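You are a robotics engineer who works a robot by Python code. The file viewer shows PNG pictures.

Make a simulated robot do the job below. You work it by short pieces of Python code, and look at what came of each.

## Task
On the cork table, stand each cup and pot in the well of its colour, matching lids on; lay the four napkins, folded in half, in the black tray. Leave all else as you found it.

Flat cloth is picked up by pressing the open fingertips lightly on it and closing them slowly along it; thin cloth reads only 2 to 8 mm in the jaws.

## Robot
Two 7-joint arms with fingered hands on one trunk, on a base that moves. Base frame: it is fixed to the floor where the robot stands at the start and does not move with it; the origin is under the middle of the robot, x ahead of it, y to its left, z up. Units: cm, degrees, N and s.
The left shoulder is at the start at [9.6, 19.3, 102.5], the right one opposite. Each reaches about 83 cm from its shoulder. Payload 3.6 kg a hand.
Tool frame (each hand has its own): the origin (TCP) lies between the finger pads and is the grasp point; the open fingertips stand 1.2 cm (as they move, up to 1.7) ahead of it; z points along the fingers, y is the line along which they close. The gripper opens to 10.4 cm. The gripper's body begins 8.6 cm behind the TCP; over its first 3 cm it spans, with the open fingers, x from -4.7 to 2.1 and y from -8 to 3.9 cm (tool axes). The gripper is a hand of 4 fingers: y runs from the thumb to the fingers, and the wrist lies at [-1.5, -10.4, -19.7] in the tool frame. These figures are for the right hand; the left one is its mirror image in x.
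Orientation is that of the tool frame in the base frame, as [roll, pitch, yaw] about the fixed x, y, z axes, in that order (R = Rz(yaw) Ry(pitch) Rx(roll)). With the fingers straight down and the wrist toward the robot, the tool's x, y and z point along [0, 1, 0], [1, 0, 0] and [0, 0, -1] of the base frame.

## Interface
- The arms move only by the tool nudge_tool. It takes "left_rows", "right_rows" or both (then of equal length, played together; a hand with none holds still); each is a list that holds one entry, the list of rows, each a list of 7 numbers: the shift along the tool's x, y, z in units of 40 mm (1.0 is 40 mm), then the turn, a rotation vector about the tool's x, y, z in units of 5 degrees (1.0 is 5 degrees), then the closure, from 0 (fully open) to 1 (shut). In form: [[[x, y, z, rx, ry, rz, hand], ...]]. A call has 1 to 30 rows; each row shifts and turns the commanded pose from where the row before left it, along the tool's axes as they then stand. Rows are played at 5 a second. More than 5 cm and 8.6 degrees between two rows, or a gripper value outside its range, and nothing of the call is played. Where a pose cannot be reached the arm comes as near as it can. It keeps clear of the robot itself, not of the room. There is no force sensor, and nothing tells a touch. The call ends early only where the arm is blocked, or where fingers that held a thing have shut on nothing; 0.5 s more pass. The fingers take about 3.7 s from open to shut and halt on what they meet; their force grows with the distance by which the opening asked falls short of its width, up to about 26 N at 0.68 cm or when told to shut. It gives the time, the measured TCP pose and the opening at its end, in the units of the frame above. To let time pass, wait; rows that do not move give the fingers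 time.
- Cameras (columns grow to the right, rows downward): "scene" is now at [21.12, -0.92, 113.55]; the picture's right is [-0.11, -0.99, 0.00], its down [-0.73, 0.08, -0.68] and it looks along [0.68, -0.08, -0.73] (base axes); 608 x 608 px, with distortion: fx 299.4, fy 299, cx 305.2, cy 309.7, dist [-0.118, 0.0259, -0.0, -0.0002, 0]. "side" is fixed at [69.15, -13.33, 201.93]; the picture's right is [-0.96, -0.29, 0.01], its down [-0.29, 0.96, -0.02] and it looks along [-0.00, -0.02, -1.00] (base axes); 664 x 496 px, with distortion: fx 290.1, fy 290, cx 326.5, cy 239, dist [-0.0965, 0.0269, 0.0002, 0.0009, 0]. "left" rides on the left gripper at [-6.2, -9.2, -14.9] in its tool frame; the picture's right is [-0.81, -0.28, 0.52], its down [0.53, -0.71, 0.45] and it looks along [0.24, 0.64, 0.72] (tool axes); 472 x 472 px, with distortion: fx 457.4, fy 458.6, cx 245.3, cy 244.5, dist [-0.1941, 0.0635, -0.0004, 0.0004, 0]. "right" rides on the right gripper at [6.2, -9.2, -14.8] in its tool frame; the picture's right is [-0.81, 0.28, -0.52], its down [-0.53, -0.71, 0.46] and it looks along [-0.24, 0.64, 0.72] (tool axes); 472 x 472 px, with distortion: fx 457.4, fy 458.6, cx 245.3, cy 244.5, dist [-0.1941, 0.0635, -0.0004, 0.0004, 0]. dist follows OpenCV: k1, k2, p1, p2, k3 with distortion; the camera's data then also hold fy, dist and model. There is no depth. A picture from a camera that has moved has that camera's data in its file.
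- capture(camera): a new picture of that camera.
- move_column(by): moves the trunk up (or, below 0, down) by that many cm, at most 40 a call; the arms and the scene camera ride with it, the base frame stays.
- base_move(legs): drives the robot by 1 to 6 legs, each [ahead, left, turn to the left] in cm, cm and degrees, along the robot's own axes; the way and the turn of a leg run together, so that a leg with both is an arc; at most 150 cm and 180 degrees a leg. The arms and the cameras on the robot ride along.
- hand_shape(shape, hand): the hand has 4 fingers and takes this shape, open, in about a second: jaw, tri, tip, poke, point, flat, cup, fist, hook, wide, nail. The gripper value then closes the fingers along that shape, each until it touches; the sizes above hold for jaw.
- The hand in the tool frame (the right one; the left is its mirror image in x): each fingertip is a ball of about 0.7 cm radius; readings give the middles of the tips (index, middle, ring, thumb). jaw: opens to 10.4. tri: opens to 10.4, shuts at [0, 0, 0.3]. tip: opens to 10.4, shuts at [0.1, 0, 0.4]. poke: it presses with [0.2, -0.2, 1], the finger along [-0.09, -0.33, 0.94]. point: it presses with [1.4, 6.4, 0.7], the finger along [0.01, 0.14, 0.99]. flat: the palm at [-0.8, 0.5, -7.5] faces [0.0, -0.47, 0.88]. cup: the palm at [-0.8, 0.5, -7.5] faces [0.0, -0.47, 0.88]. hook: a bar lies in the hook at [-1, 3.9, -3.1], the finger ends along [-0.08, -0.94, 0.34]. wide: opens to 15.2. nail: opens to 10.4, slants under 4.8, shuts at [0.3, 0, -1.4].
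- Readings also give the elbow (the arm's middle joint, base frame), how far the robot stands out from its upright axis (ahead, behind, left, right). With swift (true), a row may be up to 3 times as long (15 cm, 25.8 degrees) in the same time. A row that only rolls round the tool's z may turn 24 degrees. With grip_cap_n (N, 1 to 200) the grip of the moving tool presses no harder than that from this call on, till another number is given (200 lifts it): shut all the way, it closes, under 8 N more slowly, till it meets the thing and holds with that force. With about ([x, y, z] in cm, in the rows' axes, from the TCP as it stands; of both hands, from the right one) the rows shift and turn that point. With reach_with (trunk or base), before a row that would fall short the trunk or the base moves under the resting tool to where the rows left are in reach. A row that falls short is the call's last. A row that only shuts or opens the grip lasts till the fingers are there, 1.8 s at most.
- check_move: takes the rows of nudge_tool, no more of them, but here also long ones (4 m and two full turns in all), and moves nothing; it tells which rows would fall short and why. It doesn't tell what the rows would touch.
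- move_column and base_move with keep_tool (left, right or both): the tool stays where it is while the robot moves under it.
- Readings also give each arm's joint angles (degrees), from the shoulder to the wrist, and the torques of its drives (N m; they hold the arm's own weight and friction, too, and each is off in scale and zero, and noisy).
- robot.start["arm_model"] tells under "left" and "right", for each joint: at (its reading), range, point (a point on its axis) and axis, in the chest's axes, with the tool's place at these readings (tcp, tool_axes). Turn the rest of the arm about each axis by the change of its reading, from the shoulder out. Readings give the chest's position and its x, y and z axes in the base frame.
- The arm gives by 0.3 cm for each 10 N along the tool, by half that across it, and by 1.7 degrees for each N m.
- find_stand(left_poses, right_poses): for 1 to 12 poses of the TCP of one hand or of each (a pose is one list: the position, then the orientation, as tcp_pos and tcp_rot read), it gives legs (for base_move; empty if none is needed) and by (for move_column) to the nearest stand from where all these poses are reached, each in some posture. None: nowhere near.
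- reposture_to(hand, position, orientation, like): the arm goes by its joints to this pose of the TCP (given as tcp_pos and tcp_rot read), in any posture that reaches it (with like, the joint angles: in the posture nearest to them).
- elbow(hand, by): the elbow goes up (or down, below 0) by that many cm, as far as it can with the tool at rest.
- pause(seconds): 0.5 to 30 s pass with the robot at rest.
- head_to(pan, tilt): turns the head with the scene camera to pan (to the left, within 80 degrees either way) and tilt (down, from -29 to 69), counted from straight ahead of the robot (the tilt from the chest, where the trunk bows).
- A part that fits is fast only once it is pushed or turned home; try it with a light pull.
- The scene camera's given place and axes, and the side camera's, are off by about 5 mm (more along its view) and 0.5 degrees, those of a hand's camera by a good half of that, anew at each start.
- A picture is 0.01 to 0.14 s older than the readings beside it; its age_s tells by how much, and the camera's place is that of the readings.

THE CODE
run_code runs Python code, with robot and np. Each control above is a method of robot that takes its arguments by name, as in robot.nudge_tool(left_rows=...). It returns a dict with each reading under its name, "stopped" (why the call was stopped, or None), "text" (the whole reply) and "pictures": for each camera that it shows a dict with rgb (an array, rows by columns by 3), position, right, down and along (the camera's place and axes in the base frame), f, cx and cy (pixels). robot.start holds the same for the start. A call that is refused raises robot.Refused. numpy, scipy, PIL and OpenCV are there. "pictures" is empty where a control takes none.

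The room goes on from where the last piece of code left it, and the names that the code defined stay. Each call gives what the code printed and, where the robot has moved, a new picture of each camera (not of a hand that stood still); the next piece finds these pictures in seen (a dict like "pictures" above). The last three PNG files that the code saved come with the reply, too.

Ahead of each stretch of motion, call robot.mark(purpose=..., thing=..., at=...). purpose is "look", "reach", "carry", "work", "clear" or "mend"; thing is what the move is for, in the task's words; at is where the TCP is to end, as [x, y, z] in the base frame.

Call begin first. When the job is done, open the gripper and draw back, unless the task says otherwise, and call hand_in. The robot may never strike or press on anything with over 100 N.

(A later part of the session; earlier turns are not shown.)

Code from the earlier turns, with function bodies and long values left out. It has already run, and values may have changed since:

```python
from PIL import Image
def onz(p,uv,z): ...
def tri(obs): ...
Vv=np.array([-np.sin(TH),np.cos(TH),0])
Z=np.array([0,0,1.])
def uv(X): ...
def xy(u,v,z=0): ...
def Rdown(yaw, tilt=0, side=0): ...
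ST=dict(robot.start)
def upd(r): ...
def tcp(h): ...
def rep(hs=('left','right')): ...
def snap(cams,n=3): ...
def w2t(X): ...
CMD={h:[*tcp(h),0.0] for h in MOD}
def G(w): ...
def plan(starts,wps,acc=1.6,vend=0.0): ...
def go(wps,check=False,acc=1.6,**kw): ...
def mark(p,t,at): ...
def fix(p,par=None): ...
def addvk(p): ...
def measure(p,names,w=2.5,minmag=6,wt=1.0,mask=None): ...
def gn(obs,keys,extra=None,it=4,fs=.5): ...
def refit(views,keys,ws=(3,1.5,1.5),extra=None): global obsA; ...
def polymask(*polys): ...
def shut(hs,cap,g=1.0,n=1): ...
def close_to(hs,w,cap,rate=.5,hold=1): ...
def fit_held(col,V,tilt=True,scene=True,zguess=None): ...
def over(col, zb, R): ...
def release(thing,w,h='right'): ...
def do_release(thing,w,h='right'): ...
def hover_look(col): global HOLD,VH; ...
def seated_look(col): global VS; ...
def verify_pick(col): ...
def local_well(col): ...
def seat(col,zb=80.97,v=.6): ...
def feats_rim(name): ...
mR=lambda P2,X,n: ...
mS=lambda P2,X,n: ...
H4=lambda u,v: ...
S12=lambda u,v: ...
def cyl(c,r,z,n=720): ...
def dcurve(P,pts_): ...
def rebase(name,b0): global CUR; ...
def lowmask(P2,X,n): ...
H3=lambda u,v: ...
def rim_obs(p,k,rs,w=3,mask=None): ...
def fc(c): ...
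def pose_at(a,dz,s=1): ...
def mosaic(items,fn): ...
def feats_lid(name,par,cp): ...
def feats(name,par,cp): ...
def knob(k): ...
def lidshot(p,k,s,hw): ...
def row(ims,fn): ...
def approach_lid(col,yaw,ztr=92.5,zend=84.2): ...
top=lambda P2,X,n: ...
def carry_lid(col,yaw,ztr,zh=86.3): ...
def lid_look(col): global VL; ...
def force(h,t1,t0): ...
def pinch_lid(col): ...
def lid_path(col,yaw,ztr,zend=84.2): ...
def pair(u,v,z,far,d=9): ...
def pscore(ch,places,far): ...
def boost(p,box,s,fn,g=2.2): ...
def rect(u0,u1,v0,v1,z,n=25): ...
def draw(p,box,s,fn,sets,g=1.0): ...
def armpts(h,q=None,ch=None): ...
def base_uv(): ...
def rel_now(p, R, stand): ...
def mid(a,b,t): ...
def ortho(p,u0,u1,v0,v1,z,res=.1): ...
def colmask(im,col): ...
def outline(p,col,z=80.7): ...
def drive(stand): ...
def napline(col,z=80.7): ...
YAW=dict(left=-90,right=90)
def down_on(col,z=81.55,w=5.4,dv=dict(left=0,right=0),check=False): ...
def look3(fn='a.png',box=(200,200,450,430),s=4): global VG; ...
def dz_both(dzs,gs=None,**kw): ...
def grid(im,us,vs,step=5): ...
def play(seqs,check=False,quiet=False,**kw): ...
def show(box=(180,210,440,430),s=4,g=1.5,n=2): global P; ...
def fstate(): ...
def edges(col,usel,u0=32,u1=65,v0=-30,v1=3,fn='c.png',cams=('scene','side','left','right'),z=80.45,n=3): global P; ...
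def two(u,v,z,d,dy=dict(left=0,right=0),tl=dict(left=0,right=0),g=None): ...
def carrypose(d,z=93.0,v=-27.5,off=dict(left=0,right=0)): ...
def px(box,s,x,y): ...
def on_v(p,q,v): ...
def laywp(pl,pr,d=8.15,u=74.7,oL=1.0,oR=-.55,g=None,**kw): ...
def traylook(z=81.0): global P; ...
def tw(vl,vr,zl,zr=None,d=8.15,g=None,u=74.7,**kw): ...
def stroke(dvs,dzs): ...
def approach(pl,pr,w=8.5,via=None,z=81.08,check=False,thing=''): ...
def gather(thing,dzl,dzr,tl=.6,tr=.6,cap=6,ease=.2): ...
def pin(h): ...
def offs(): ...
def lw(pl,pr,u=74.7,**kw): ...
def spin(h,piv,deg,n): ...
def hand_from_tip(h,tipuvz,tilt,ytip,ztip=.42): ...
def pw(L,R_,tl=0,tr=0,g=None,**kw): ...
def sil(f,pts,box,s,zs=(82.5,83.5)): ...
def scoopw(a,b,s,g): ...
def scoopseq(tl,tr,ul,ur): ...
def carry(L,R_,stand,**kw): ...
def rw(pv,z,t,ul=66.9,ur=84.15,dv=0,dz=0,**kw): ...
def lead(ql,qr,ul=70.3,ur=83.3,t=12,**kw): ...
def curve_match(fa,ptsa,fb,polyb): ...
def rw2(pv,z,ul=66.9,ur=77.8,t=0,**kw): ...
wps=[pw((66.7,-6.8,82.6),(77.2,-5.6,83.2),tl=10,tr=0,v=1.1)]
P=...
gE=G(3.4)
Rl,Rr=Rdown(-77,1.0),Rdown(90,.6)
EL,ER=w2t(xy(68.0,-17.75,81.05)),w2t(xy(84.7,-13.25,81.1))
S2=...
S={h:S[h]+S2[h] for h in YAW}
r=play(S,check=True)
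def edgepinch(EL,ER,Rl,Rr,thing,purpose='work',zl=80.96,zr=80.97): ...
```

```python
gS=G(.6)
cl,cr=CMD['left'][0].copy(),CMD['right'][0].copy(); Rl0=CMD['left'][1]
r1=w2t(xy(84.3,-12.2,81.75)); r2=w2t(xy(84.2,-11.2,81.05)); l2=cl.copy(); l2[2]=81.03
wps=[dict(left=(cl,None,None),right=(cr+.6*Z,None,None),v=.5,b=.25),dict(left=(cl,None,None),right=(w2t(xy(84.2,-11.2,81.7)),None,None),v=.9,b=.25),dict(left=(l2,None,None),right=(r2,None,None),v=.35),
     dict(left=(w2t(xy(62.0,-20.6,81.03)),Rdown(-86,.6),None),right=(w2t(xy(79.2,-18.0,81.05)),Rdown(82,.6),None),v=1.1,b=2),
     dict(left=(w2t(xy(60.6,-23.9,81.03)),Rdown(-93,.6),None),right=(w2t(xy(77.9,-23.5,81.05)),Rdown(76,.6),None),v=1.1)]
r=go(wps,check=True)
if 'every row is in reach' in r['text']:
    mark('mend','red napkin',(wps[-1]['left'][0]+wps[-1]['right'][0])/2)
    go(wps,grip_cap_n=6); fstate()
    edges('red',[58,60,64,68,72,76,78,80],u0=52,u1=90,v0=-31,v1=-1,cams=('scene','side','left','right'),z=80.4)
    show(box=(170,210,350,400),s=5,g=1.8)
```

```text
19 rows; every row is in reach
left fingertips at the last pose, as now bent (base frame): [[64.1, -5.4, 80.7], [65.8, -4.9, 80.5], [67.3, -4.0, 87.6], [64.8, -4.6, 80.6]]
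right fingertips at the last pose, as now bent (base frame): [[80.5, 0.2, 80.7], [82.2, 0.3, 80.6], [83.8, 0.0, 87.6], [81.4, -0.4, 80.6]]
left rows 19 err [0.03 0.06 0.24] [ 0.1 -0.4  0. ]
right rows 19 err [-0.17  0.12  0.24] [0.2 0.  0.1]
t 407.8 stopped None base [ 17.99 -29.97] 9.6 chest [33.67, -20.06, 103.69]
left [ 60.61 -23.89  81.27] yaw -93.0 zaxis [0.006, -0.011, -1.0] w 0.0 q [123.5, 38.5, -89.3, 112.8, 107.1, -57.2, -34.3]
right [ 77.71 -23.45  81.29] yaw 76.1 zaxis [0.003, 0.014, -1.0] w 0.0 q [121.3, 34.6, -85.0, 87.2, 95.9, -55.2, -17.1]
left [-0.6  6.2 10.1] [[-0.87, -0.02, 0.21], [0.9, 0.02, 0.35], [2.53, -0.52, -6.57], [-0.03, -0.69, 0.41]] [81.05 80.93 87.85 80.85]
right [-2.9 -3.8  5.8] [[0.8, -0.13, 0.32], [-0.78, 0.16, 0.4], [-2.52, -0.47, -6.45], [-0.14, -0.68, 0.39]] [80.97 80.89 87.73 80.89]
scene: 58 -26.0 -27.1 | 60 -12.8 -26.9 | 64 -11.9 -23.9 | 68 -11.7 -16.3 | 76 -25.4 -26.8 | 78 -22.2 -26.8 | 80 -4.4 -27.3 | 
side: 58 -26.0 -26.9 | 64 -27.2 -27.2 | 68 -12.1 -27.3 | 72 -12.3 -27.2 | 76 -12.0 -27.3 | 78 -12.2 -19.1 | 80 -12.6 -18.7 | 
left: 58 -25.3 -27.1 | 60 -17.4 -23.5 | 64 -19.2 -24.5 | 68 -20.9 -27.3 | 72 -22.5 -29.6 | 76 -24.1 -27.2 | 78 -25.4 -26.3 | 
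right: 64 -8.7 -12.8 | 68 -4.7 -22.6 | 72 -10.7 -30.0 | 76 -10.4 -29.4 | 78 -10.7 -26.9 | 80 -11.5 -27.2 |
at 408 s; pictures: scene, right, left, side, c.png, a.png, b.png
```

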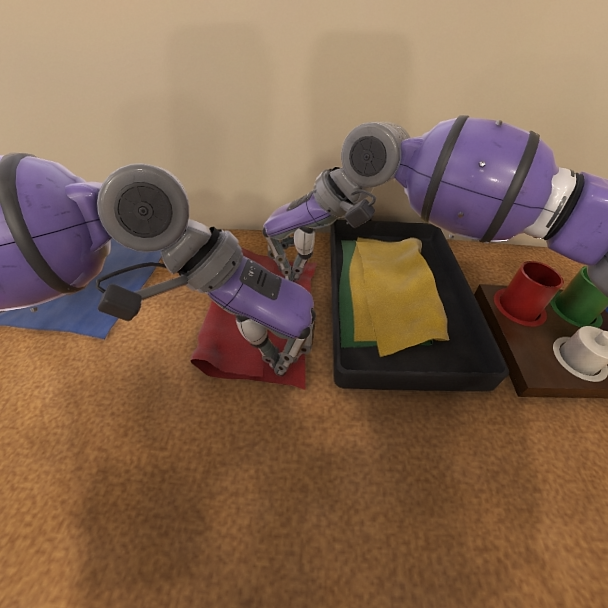

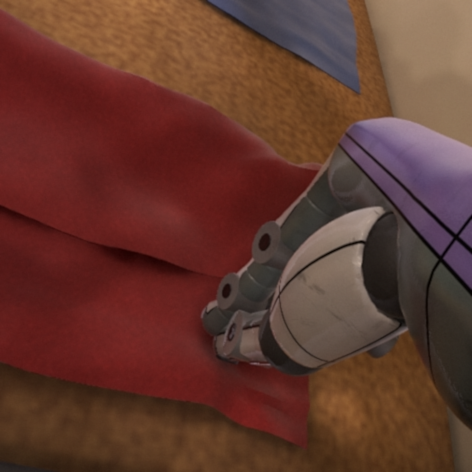

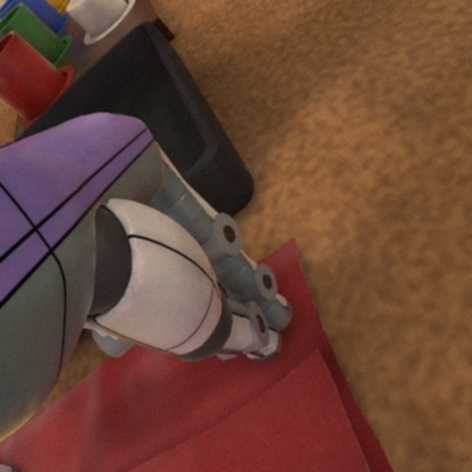

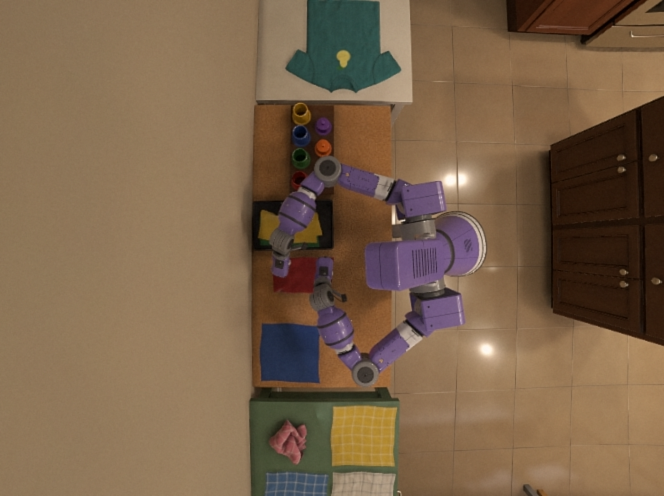

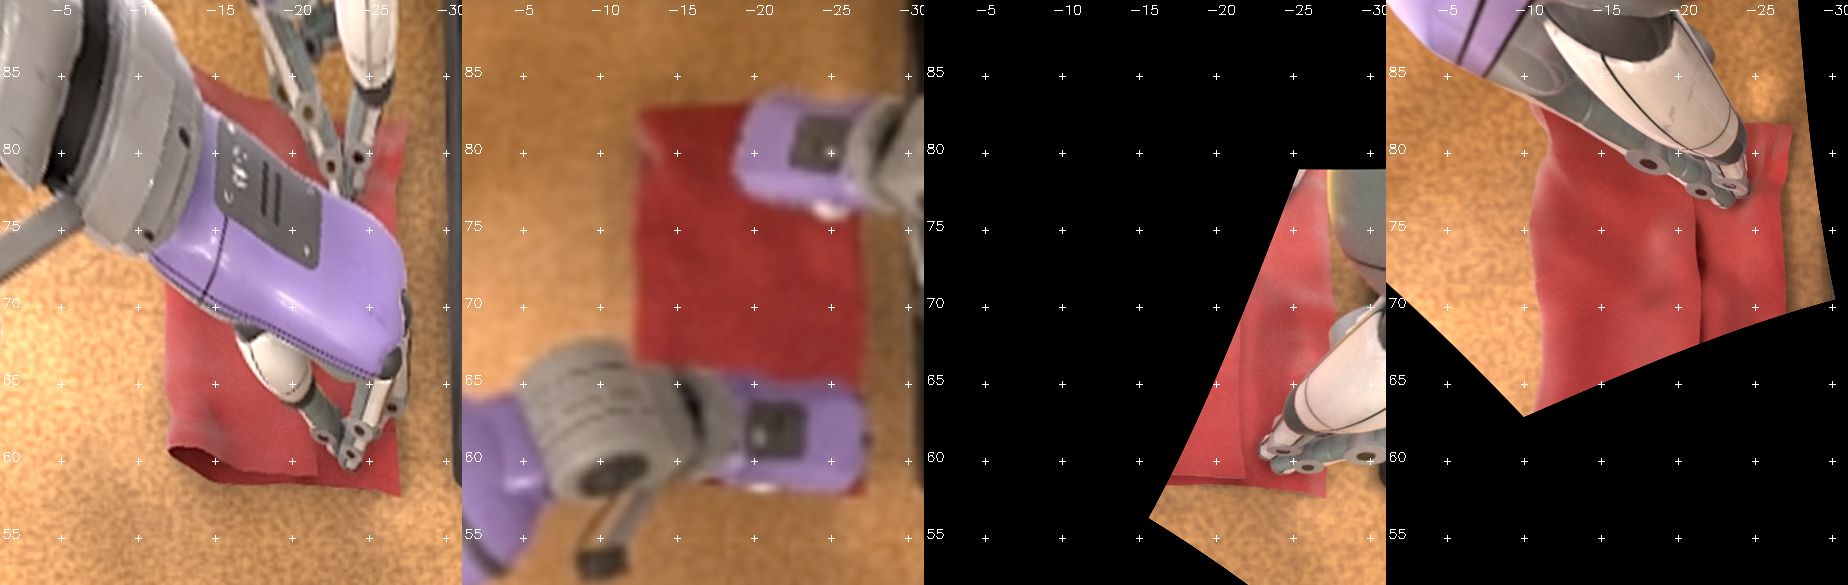

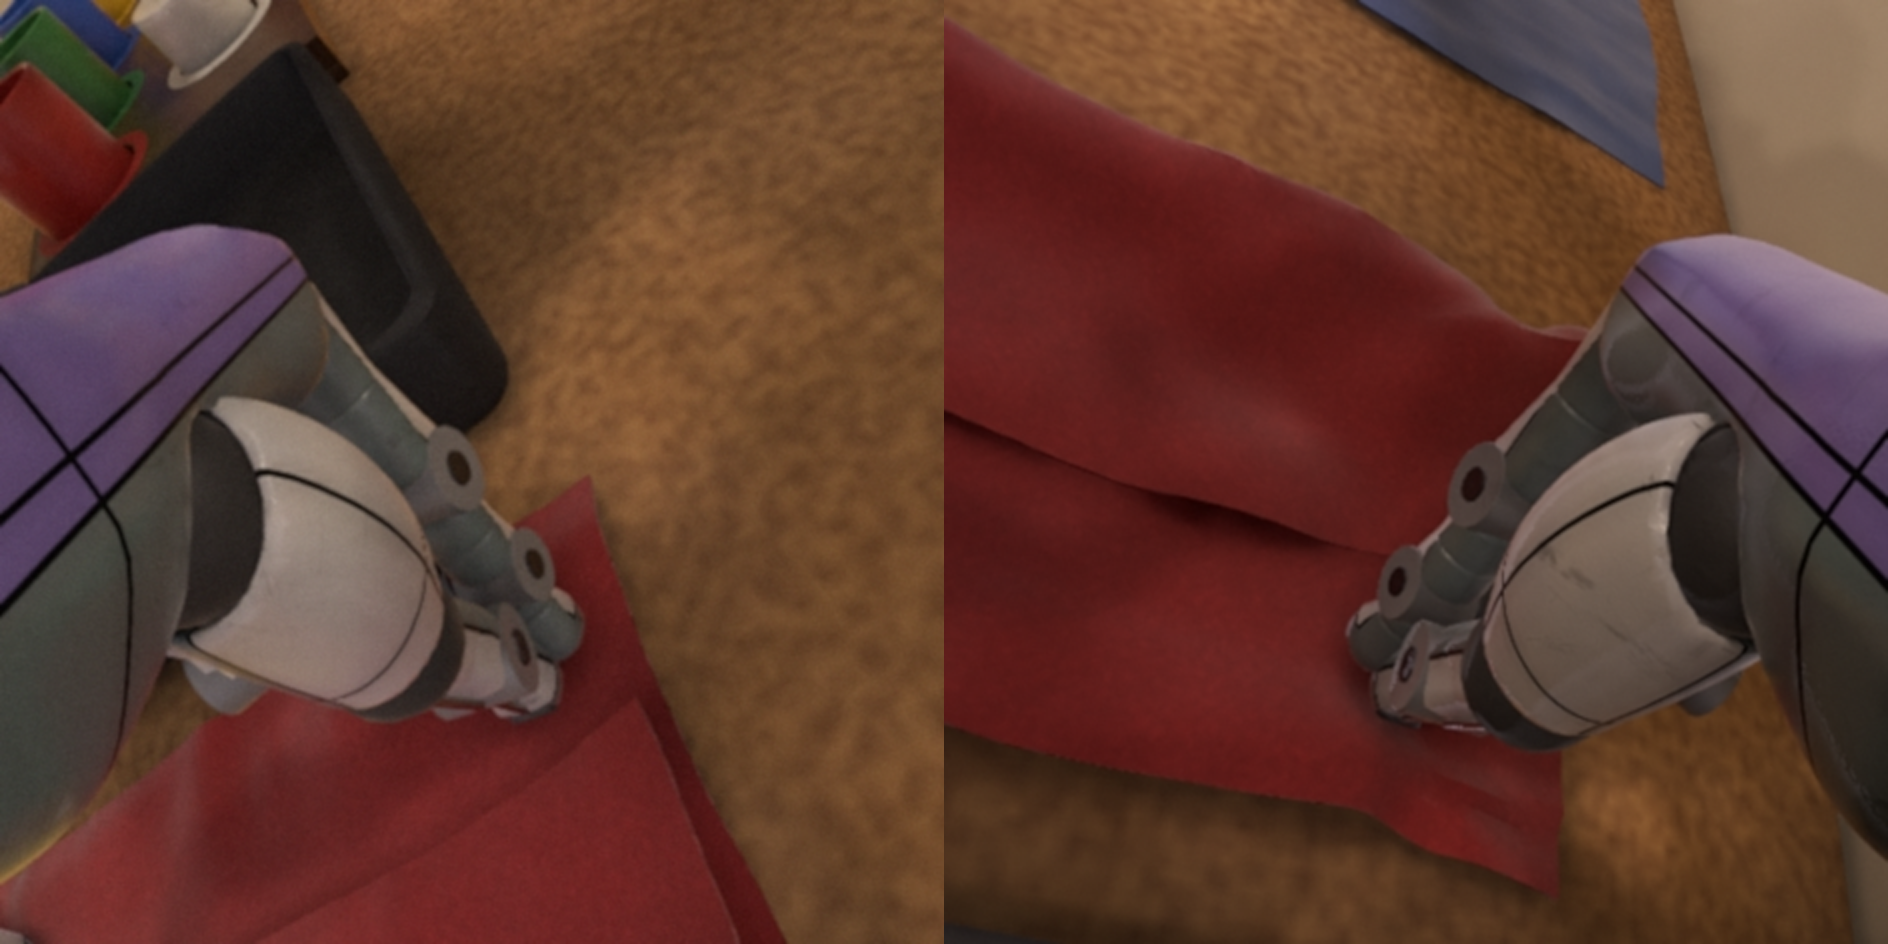

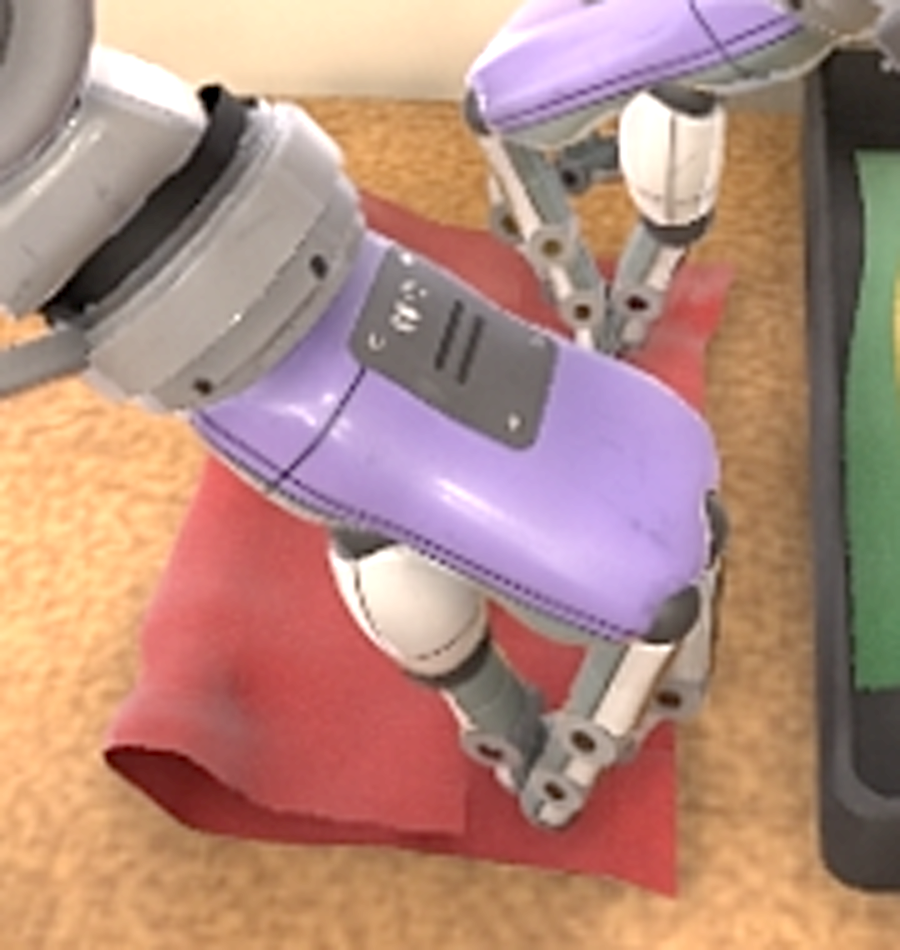

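```python
g0=G(3.3); TL,TR_=20,-17; Rl,Rr=Rdown(-90,TL),Rdown(90,TR_)
def scoopL(q,s,g,ul=62.3,ur=78.6,dvr=0): return {'left':(hand_from_tip('left',(ul,*q),TL,-s/2-.03,.3)[0],Rl,g),'right':(hand_from_tip('right',(ur,q[0]+dvr,q[1]),TR_,s/2-.05,.37)[0],Rr,g)}
up=dict(left=(CMD['left'][0]+3.2*Z+1*Vv,None,G(1.5)),right=(CMD['right'][0]+3.2*Z+1*Vv,None,G(1.5)),v=1.5,b=1.5)
S=plan({h:tuple(CMD[h]) for h in YAW},[up,dict(scoopL((-10.9,84.3),4.7,g0),v=2.4,b=1.3),dict(scoopL((-10.7,81.5),4.7,g0),v=1.0)],vend=.6)
F2=[((-11.0,81.15),4.7),((-11.5,81.08),4.7),((-12.0,81.05),4.2),((-12.5,81.08),3.6),((-12.9,81.2),3.0),((-13.15,81.4),2.4),((-13.3,81.6),1.9),((-13.4,81.75),1.5)]+[((-13.4,81.8),1.5)]*3
for i,(q,s) in enumerate(F2):
    w=scoopL(q,s,g0 if i<2 else 1.)
    for h in YAW: S[h].append(w[h])
r=play(S,check=True)
if 'every row is in reach' in r['text']:
    mark('mend','red napkin',(S['left'][-1][0]+S['right'][-1][0])/2)
    play(S,grip_cap_n=6); fstate(); print({h:pin(h).round(2) for h in YAW})
    edges('red',[59,62.3,66,70,74,78.6,81],u0=52,u1=90,v0=-31,v1=-1,cams=('scene','side','left','right'),z=80.4)
    show(box=(150,210,350,400),s=5,g=1.8)
```

```text
22 rows; every row is in reach
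left fingertips at the last pose, as now bent (base frame): [[62.9, 4.4, 82.1], [64.6, 4.9, 82.0], [65.3, 8.1, 88.4], [63.6, 5.2, 81.8]]
right fingertips at the last pose, as now bent (base frame): [[78.5, 9.2, 82.1], [79.9, 9.9, 81.9], [81.1, 11.9, 88.8], [79.5, 9.0, 82.2]]
left rows 22 err [ 0.07 -0.05 -0.05] [ 0.1 -0.2  0. ]
right rows 22 err [-0.1   0.03 -0.02] [ 0.2  0.2 -0.1]
t 412.7 stopped None base [ 17.99 -29.97] 9.6 chest [33.74, -20.05, 103.55]
left [ 62.36 -14.14  82.3 ] yaw -90.1 zaxis [0.003, -0.342, -0.94] w 0.0 q [110.8, 56.9, -78.6, 104.8, 131.8, -59.6, -67.4]
right [ 78.48 -14.    82.34] yaw 90.0 zaxis [-0.002, -0.289, -0.957] w 0.0 q [128.0, 1.9, -88.3, 48.8, 101.2, -75.4, -34.5]
left [ 4.5 -0.1  1. ] [[-0.97, 0.04, 0.43], [0.76, 0.42, 0.53], [2.51, -0.61, -6.11], [0.08, -0.88, 0.36]] [81.91 81.95 87.84 81.66]
right [-2.8 -2.7  0.8] [[0.88, 0.19, 0.29], [-0.82, 0.17, 0.6], [-2.51, -0.69, -5.99], [-0.01, -0.93, 0.32]] [82.01 81.72 88.27 82.3 ]
{'left': array([ 62.36, -13.92,  81.79]), 'right': array([ 78.49, -14.4 ,  82.08])}
scene: 59 -15.5 -26.0 | 62.3 -11.1 -26.2 | 66 -12.4 -26.7 | 70 -13.9 -26.9 | 74 -12.4 -26.8 | 78.6 -13.4 -27.2 | 81 -15.0 -27.6 | 
side: 59 -16.2 -26.1 | 62.3 -15.4 -26.4 | 66 -14.4 -26.8 | 70 -12.8 -23.4 | 74 -13.2 -18.4 | 
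left: 59 -6.6 -25.3 | 62.3 -20.8 -26.3 | 66 -9.8 -9.8 | 70 -15.4 -18.2 | 74 -14.9 -21.3 | 78.6 -14.6 -24.8 | 81 -17.1 -20.3 | 
right: 62.3 -7.0 -7.0 | 66 -11.8 -11.9 | 70 -12.4 -17.7 | 74 -12.8 -22.8 | 78.6 -13.5 -20.7 | 81 -14.5 -19.7 |
at 413 s; pictures: scene, right, left, side, c.png, a.png, b.png
```

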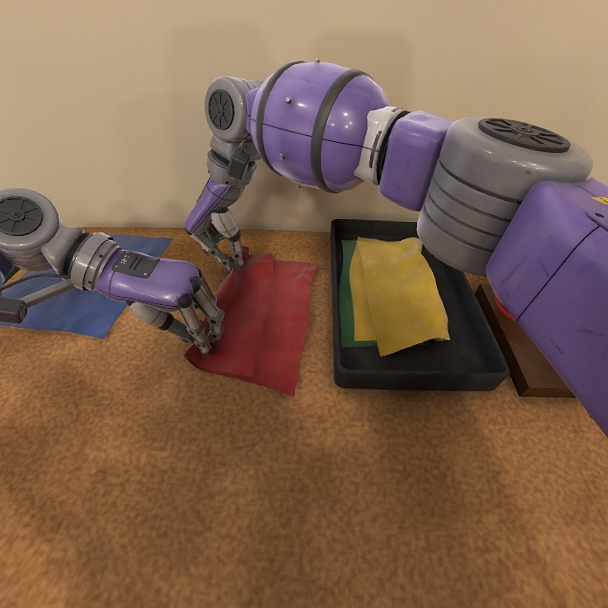

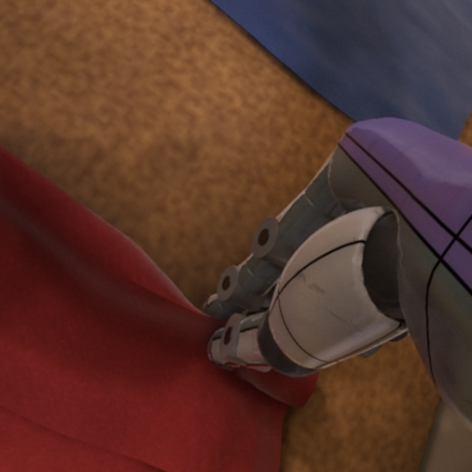

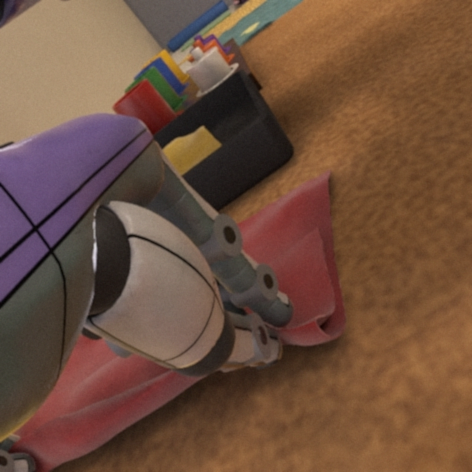

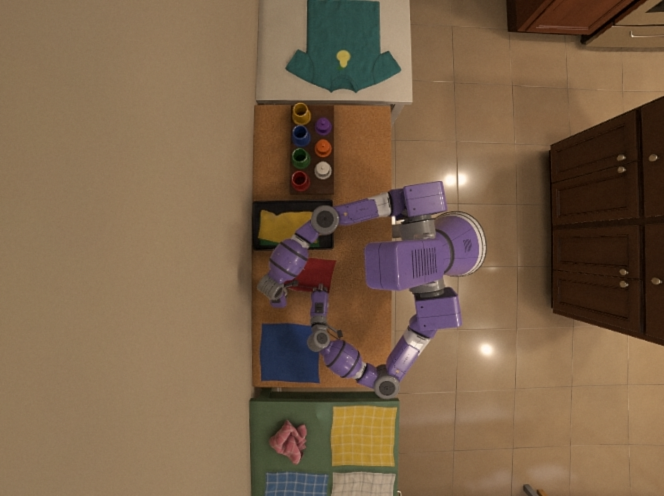

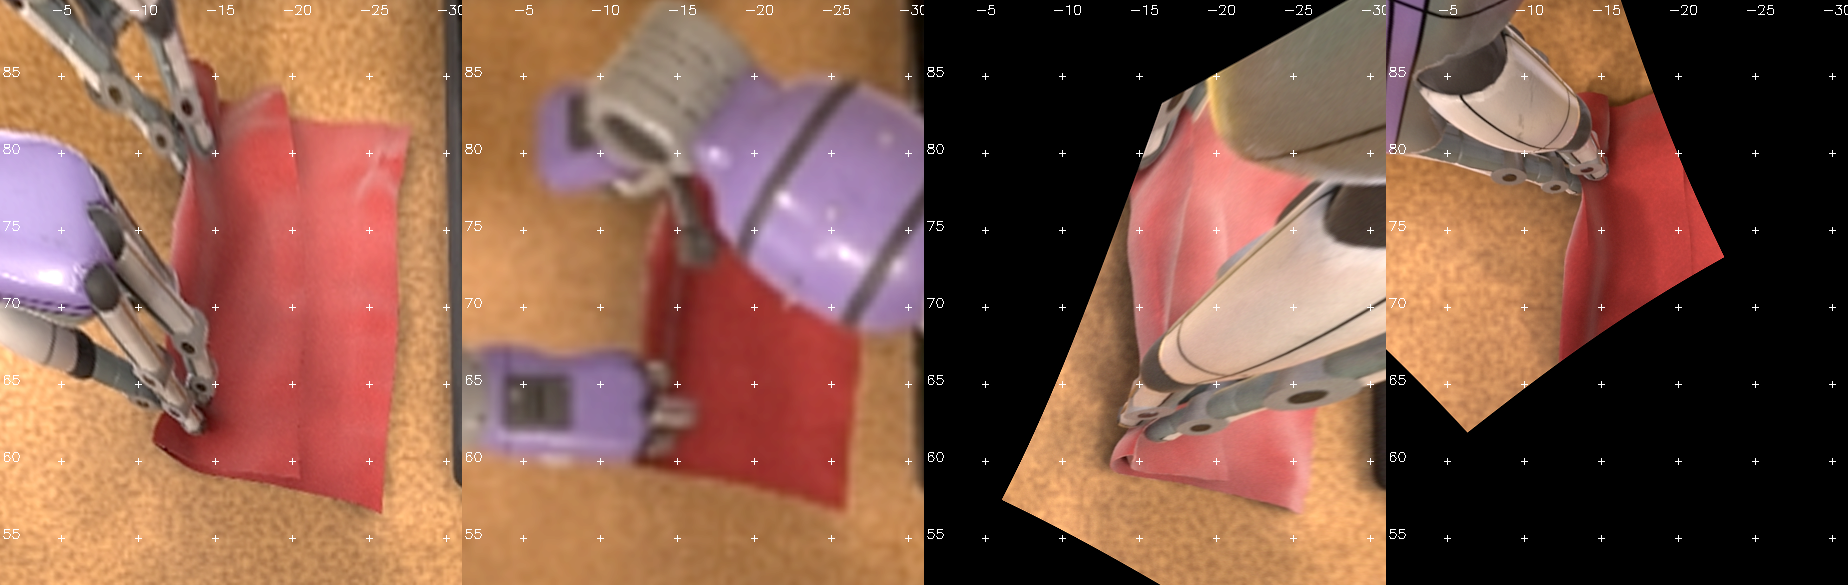

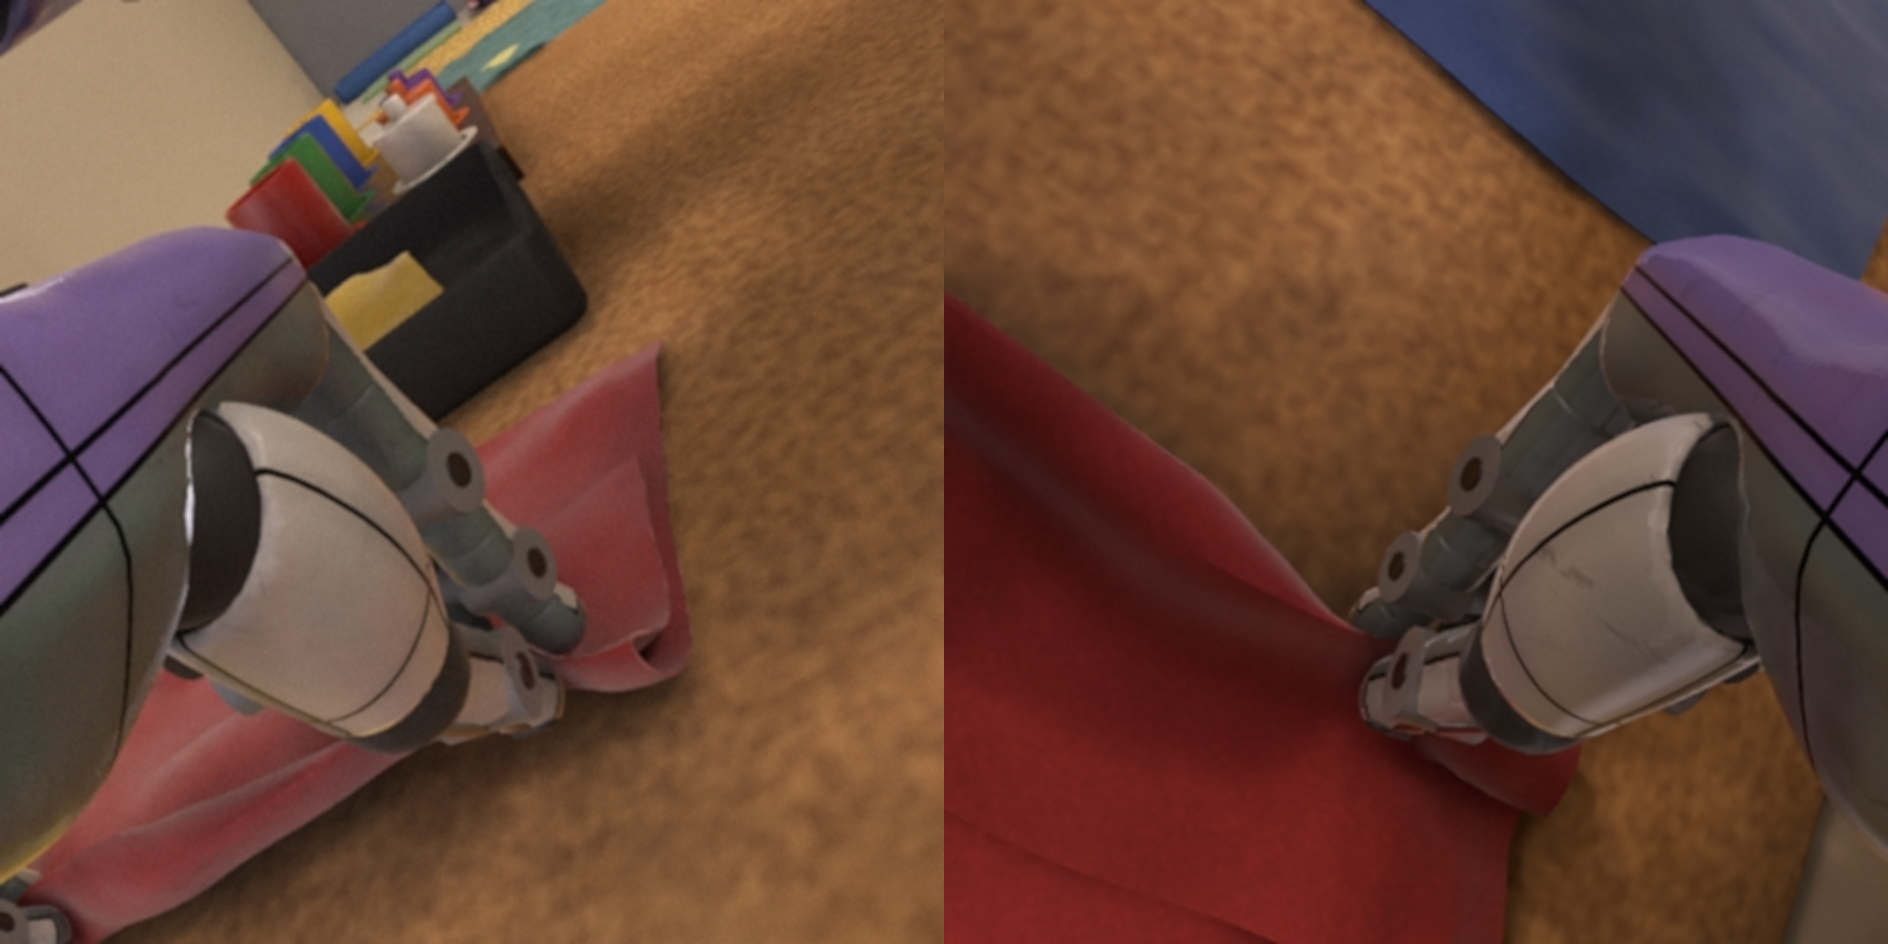

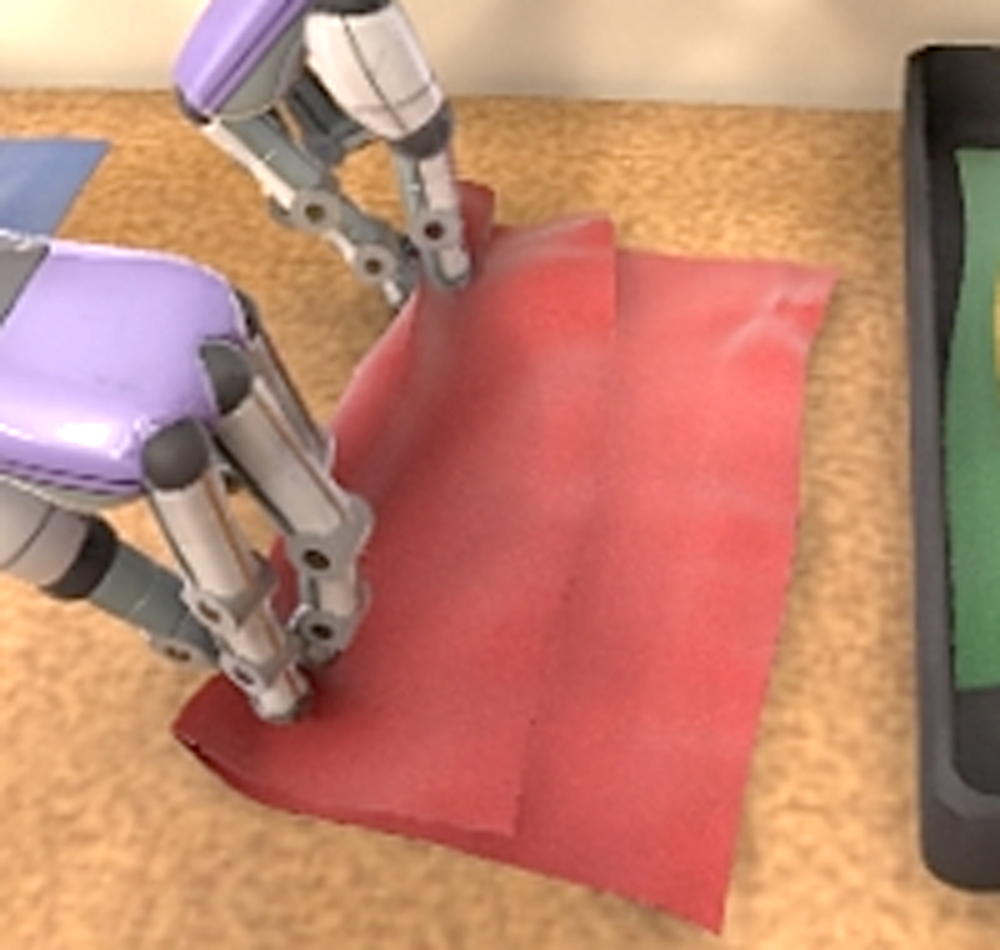

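```python
OFF={h:np.linalg.solve(tcp(h)[1],w2t(xy(*pin(h)))-tcp(h)[0]) for h in YAW}
wps=[pw((62.4,-14.8,84.5),(78.5,-15.2,84.7),tl=14,tr=-10,v=1.1,b=1.2),pw((63.0,-20.5,93),(79.1,-20.7,93),tl=4,tr=-2,v=2.0,b=3),pw((64.5,-27,97.9),(80.6,-27,97.9),v=2.2,b=3),pw((67.5,-42,97.7),(83.6,-42,97.7),v=2.0,b=2),pw((67.5,-45.5,96.9),(83.6,-45.5,96.9),v=1.2)]
r=go(wps,check=True)
if 'every row is in reach' in r['text']:
    mark('carry','red napkin',(wps[-1]['left'][0]+wps[-1]['right'][0])/2)
    go(wps,grip_cap_n=6); rep(['left','right']); print({h:ST[h+'_fingertips'] for h in YAW})
    upd(robot.pause(seconds=.5)) if False else None
    show(box=(320,150,560,400))
```

```text
24 rows; every row is in reach
left fingertips at the last pose, as now bent (base frame): [[77.1, -24.5, 96.9], [78.9, -24.2, 96.8], [80.2, -22.7, 103.4], [77.8, -23.2, 96.9]]
right fingertips at the last pose, as now bent (base frame): [[92.2, -18.7, 96.9], [93.8, -18.2, 96.7], [95.7, -18.5, 103.3], [93.4, -19.5, 96.9]]
left rows 24 err [ 0.03 -0.06 -0.  ] [-0.1 -0.1 -0.1]
right rows 24 err [-0.04  0.04 -0.02] [ 0.1 -0.1 -0.2]
t 418.0 stopped None base [ 17.99 -29.97] 9.6 chest [33.73, -20.04, 103.59]
left [ 67.5  -45.94  97.32] yaw -90.1 zaxis [0.002, -0.002, -1.0] w 0.0 q [142.8, -6.0, -83.6, 67.2, 118.8, -66.5, -26.4]
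right [ 83.53 -45.16  97.26] yaw 89.8 zaxis [0.002, 0.002, -1.0] w 0.0 q [134.7, 41.9, -72.6, 53.1, 115.5, -95.8, -61.3]
{'left': [[-0.97, 0.04, 0.43], [0.76, 0.42, 0.53], [2.52, -0.41, -6.55], [0.08, -0.88, 0.36]], 'right': [[0.88, 0.19, 0.29], [-0.74, 0.14, 0.51], [-2.5, -0.44, -6.62], [-0.01, -0.93, 0.32]]}
at 419 s; pictures: scene, right, left, side, a.png, b.png
```

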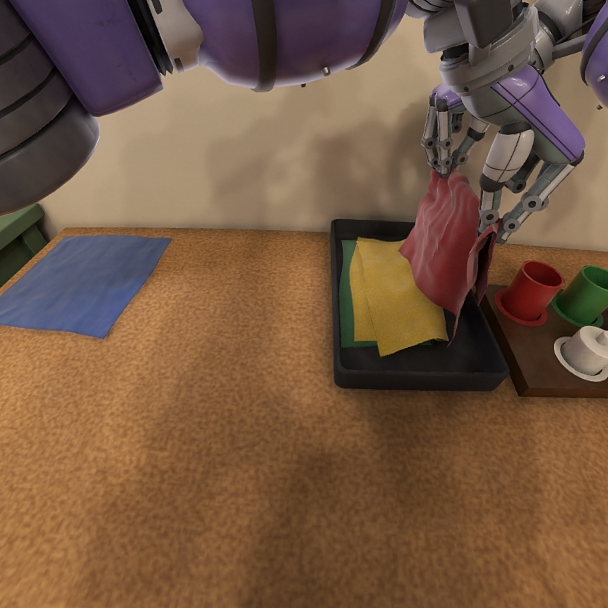

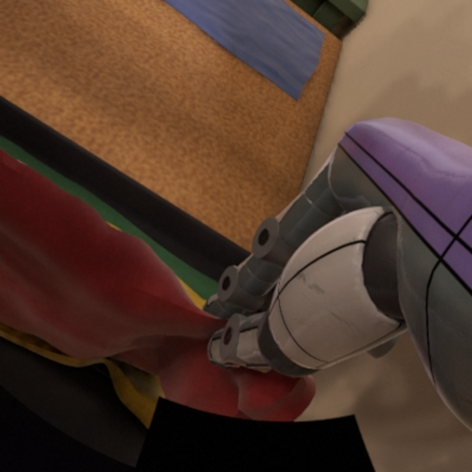

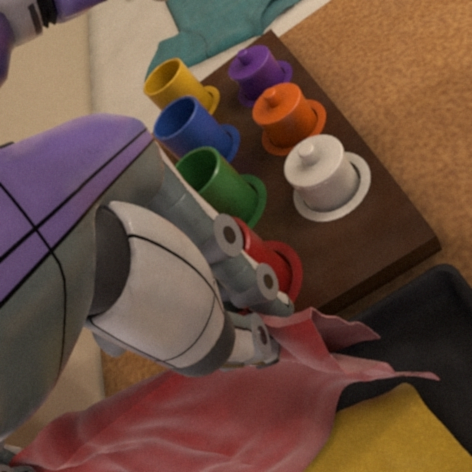

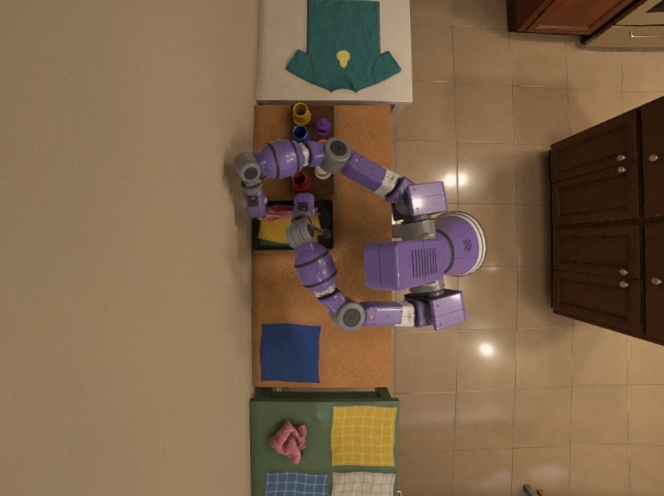

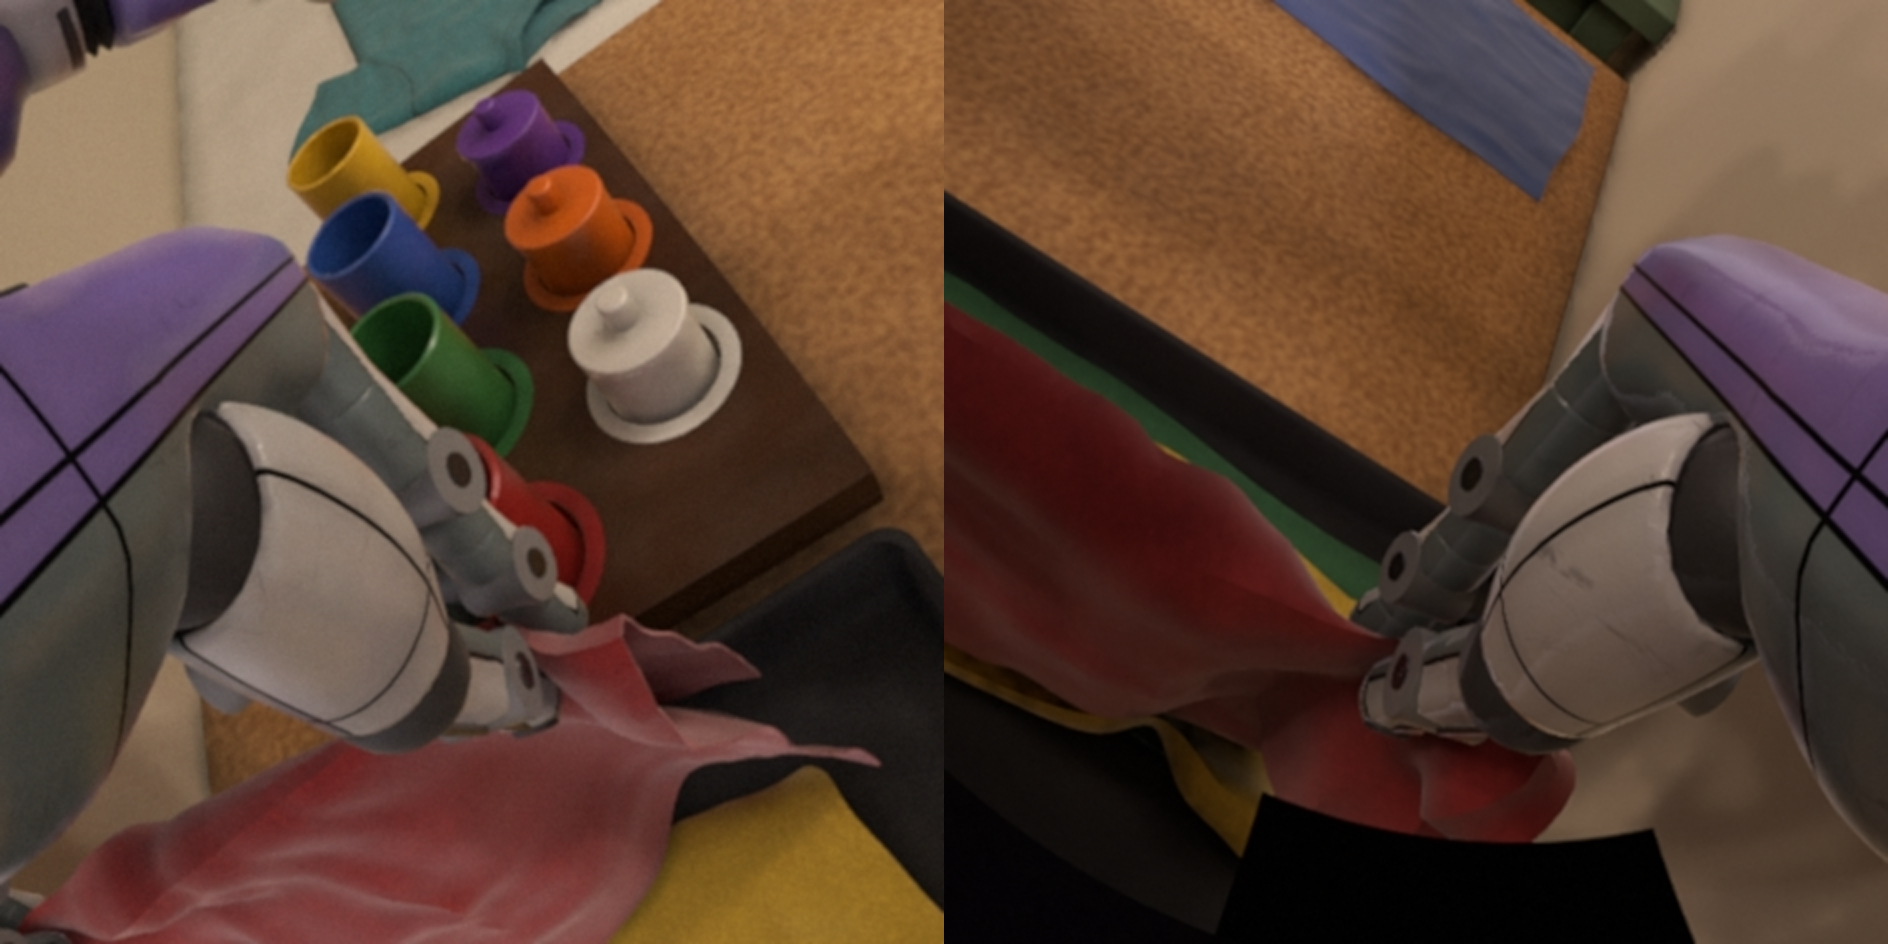

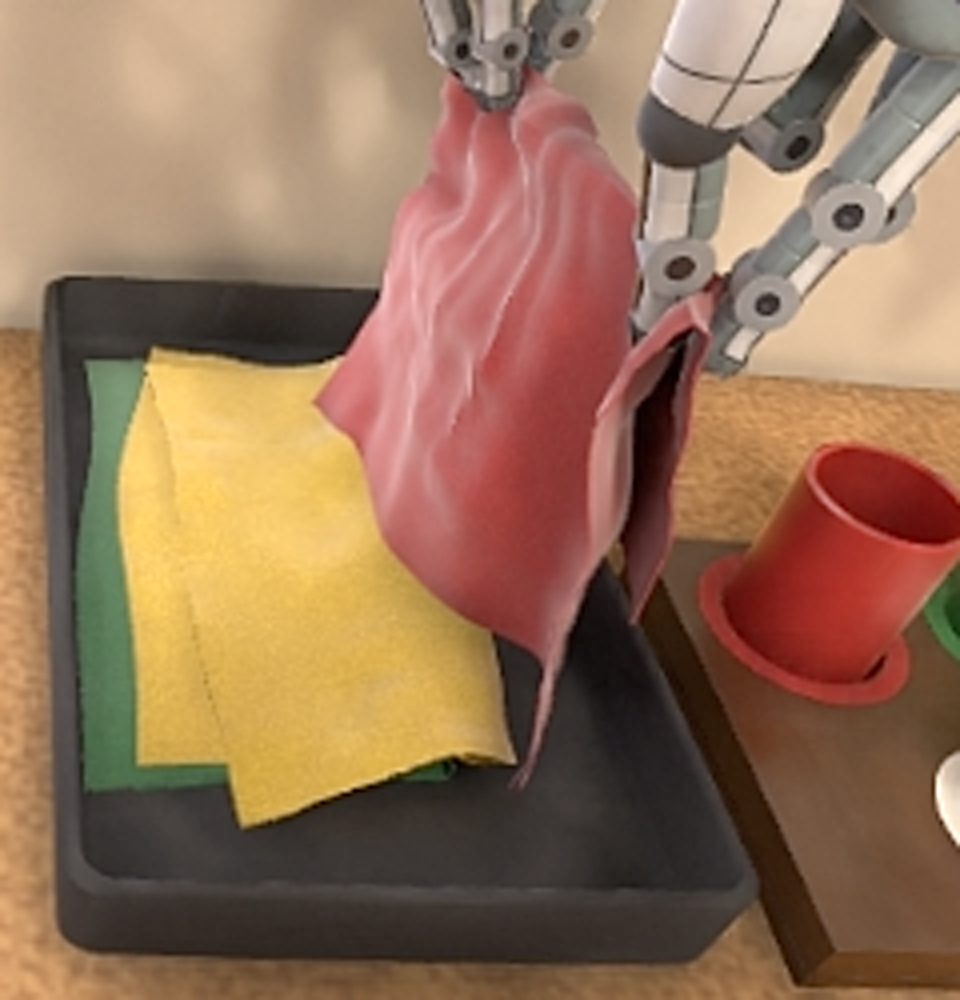

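```python
B=(320,150,560,400); fs,fl,fr=fix(P['scene']),fix(P['left']),fix(P['right'])
for n,a,b in [('long near corner',(518,787),(880,765)),('short near corner',(636,626),(760,676)),('yellow fold near',(515,762),(818,768))]:
    X,e=tri([(fs,px(B,4,*a)),(fl,px((0,0),2,*b))]); print(n,uv(X).round(2),e)
curve_match(fl,[px((0,0),2,*q) for q in [(690,775),(672,830),(650,895),(612,940)]],fs,[px(B,4,*q) for q in [(545,660),(490,628),(420,580),(380,530),(355,440),(315,402)]])
for q in [(420,580),(380,530),(355,440),(315,402)]: print(q,[uv(onz(fs,px(B,4,*q),z)[0]).round(1) for z in (83,84,85)])
im,us,vs=ortho(snap(['side'],5)['side'],56,93,-53,-27,85,.04); Image.fromarray(grid((255*np.clip(im/255*1.7,0,1)**.9).astype(np.uint8),us,vs)).save('c.png')
```

```text
long near corner [ 62.94 -44.41  83.36] [array([-1.6, -0.3]), array([-0.5, -3.3])]
short near corner [ 64.28 -46.25  89.27] [array([-0.5, -0. ]), array([-0.2, -1. ])]
yellow fold near [ 64.84 -45.44  82.17] [array([-0.1, -0. ]), array([-0. , -0.3])]
[ 68.5 -46.9  83.4] [array([0. , 0.1]), array([0., 0.])]
[ 69.8 -45.5  83.3] [array([-0., -0.]), array([-0., -0.])]
[ 71.3 -43.9  83.5] [array([-0., -0.]), array([-0., -0.])]
[ 73.2 -43.2  83.2] [array([0. , 0.1]), array([0., 0.])]
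(420, 580) [array([ 72.4, -43.6,  83. ]), array([ 71.4, -43.1,  84. ]), array([ 70.3, -42.5,  85. ])]
(380, 530) [array([ 75.1, -42.6,  83. ]), array([ 73.9, -42.1,  84. ]), array([ 72.8, -41.6,  85. ])]
(355, 440) [array([ 80.7, -42.7,  83. ]), array([ 79.4, -42.2,  84. ]), array([ 78. , -41.7,  85. ])]
(315, 402) [array([ 83.3, -41.4,  83. ]), array([ 81.8, -40.9,  84. ]), array([ 80.4, -40.5,  85. ])]
at 419 s; pictures: c.png
```

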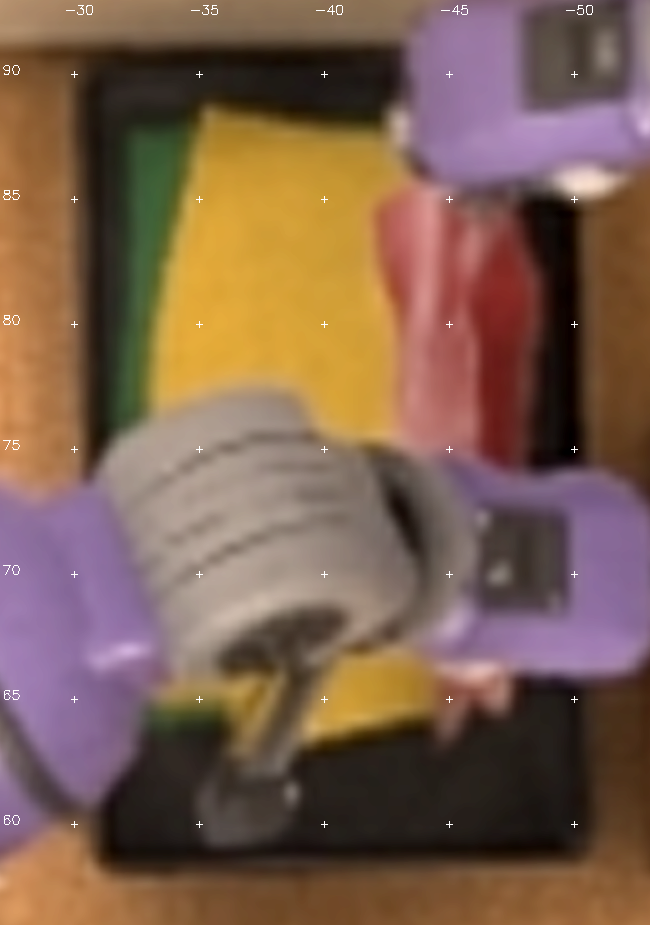

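```python
def rw3(pv,z,ul=67.5,ur=83.6,t=0,dv=0,dz=0,**kw): return pw((ul,pv,z),(ur,pv+dv,z+dz),tl=t,tr=-t*.3,**kw)
wps=[rw3(-46.3,98.3,t=3,dz=.2,v=1.,b=.7),rw3(-48.2,98.0,t=6,dv=-.6,dz=.2,v=1.,b=.7),rw3(-48.0,96.1,t=6,dv=-.6,dz=.3,v=.9,b=.8),rw3(-40.0,95.0,t=4,dz=.3,v=1.2,b=1.),rw3(-39.4,93.2,dz=.2,v=1.,b=.8),rw3(-43.6,91.5,dz=.2,v=1.)]
r=go(wps,check=True)
if 'every row is in reach' in r['text']:
    mark('carry','red napkin',(wps[-1]['left'][0]+wps[-1]['right'][0])/2)
    go(wps,grip_cap_n=6); rep(['left','right'])
    show(box=(320,170,540,400),s=4.5) if False else show(box=(320,170,540,400),s=4)
```

```text
21 rows; every row is in reach
left fingertips at the last pose, as now bent (base frame): [[76.5, -22.6, 91.5], [78.3, -22.4, 91.4], [79.7, -21.0, 98.5], [77.3, -21.4, 91.5]]
right fingertips at the last pose, as now bent (base frame): [[91.6, -16.8, 91.7], [93.2, -16.3, 91.6], [95.0, -16.4, 98.7], [92.8, -17.6, 91.7]]
left rows 21 err [-0.02 -0.08  0.  ] [-0.2  0.  -0.1]
right rows 21 err [-0.05  0.08  0.03] [-0.1 -0.  -0.1]
t 423.3 stopped None base [ 17.99 -29.97] 9.6 chest [33.67, -20.08, 103.88]
left [ 67.45 -44.06  91.92] yaw -90.1 zaxis [-0.002, -0.003, -1.0] w 0.0 q [138.4, -1.1, -89.0, 75.3, 117.2, -59.7, -26.6]
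right [ 83.52 -43.22  92.11] yaw 89.9 zaxis [-0.0, -0.002, -1.0] w 0.0 q [127.9, 43.2, -72.6, 59.6, 114.3, -88.9, -60.4]
at 424 s; pictures: scene, right, left, side, a.png, b.png
```

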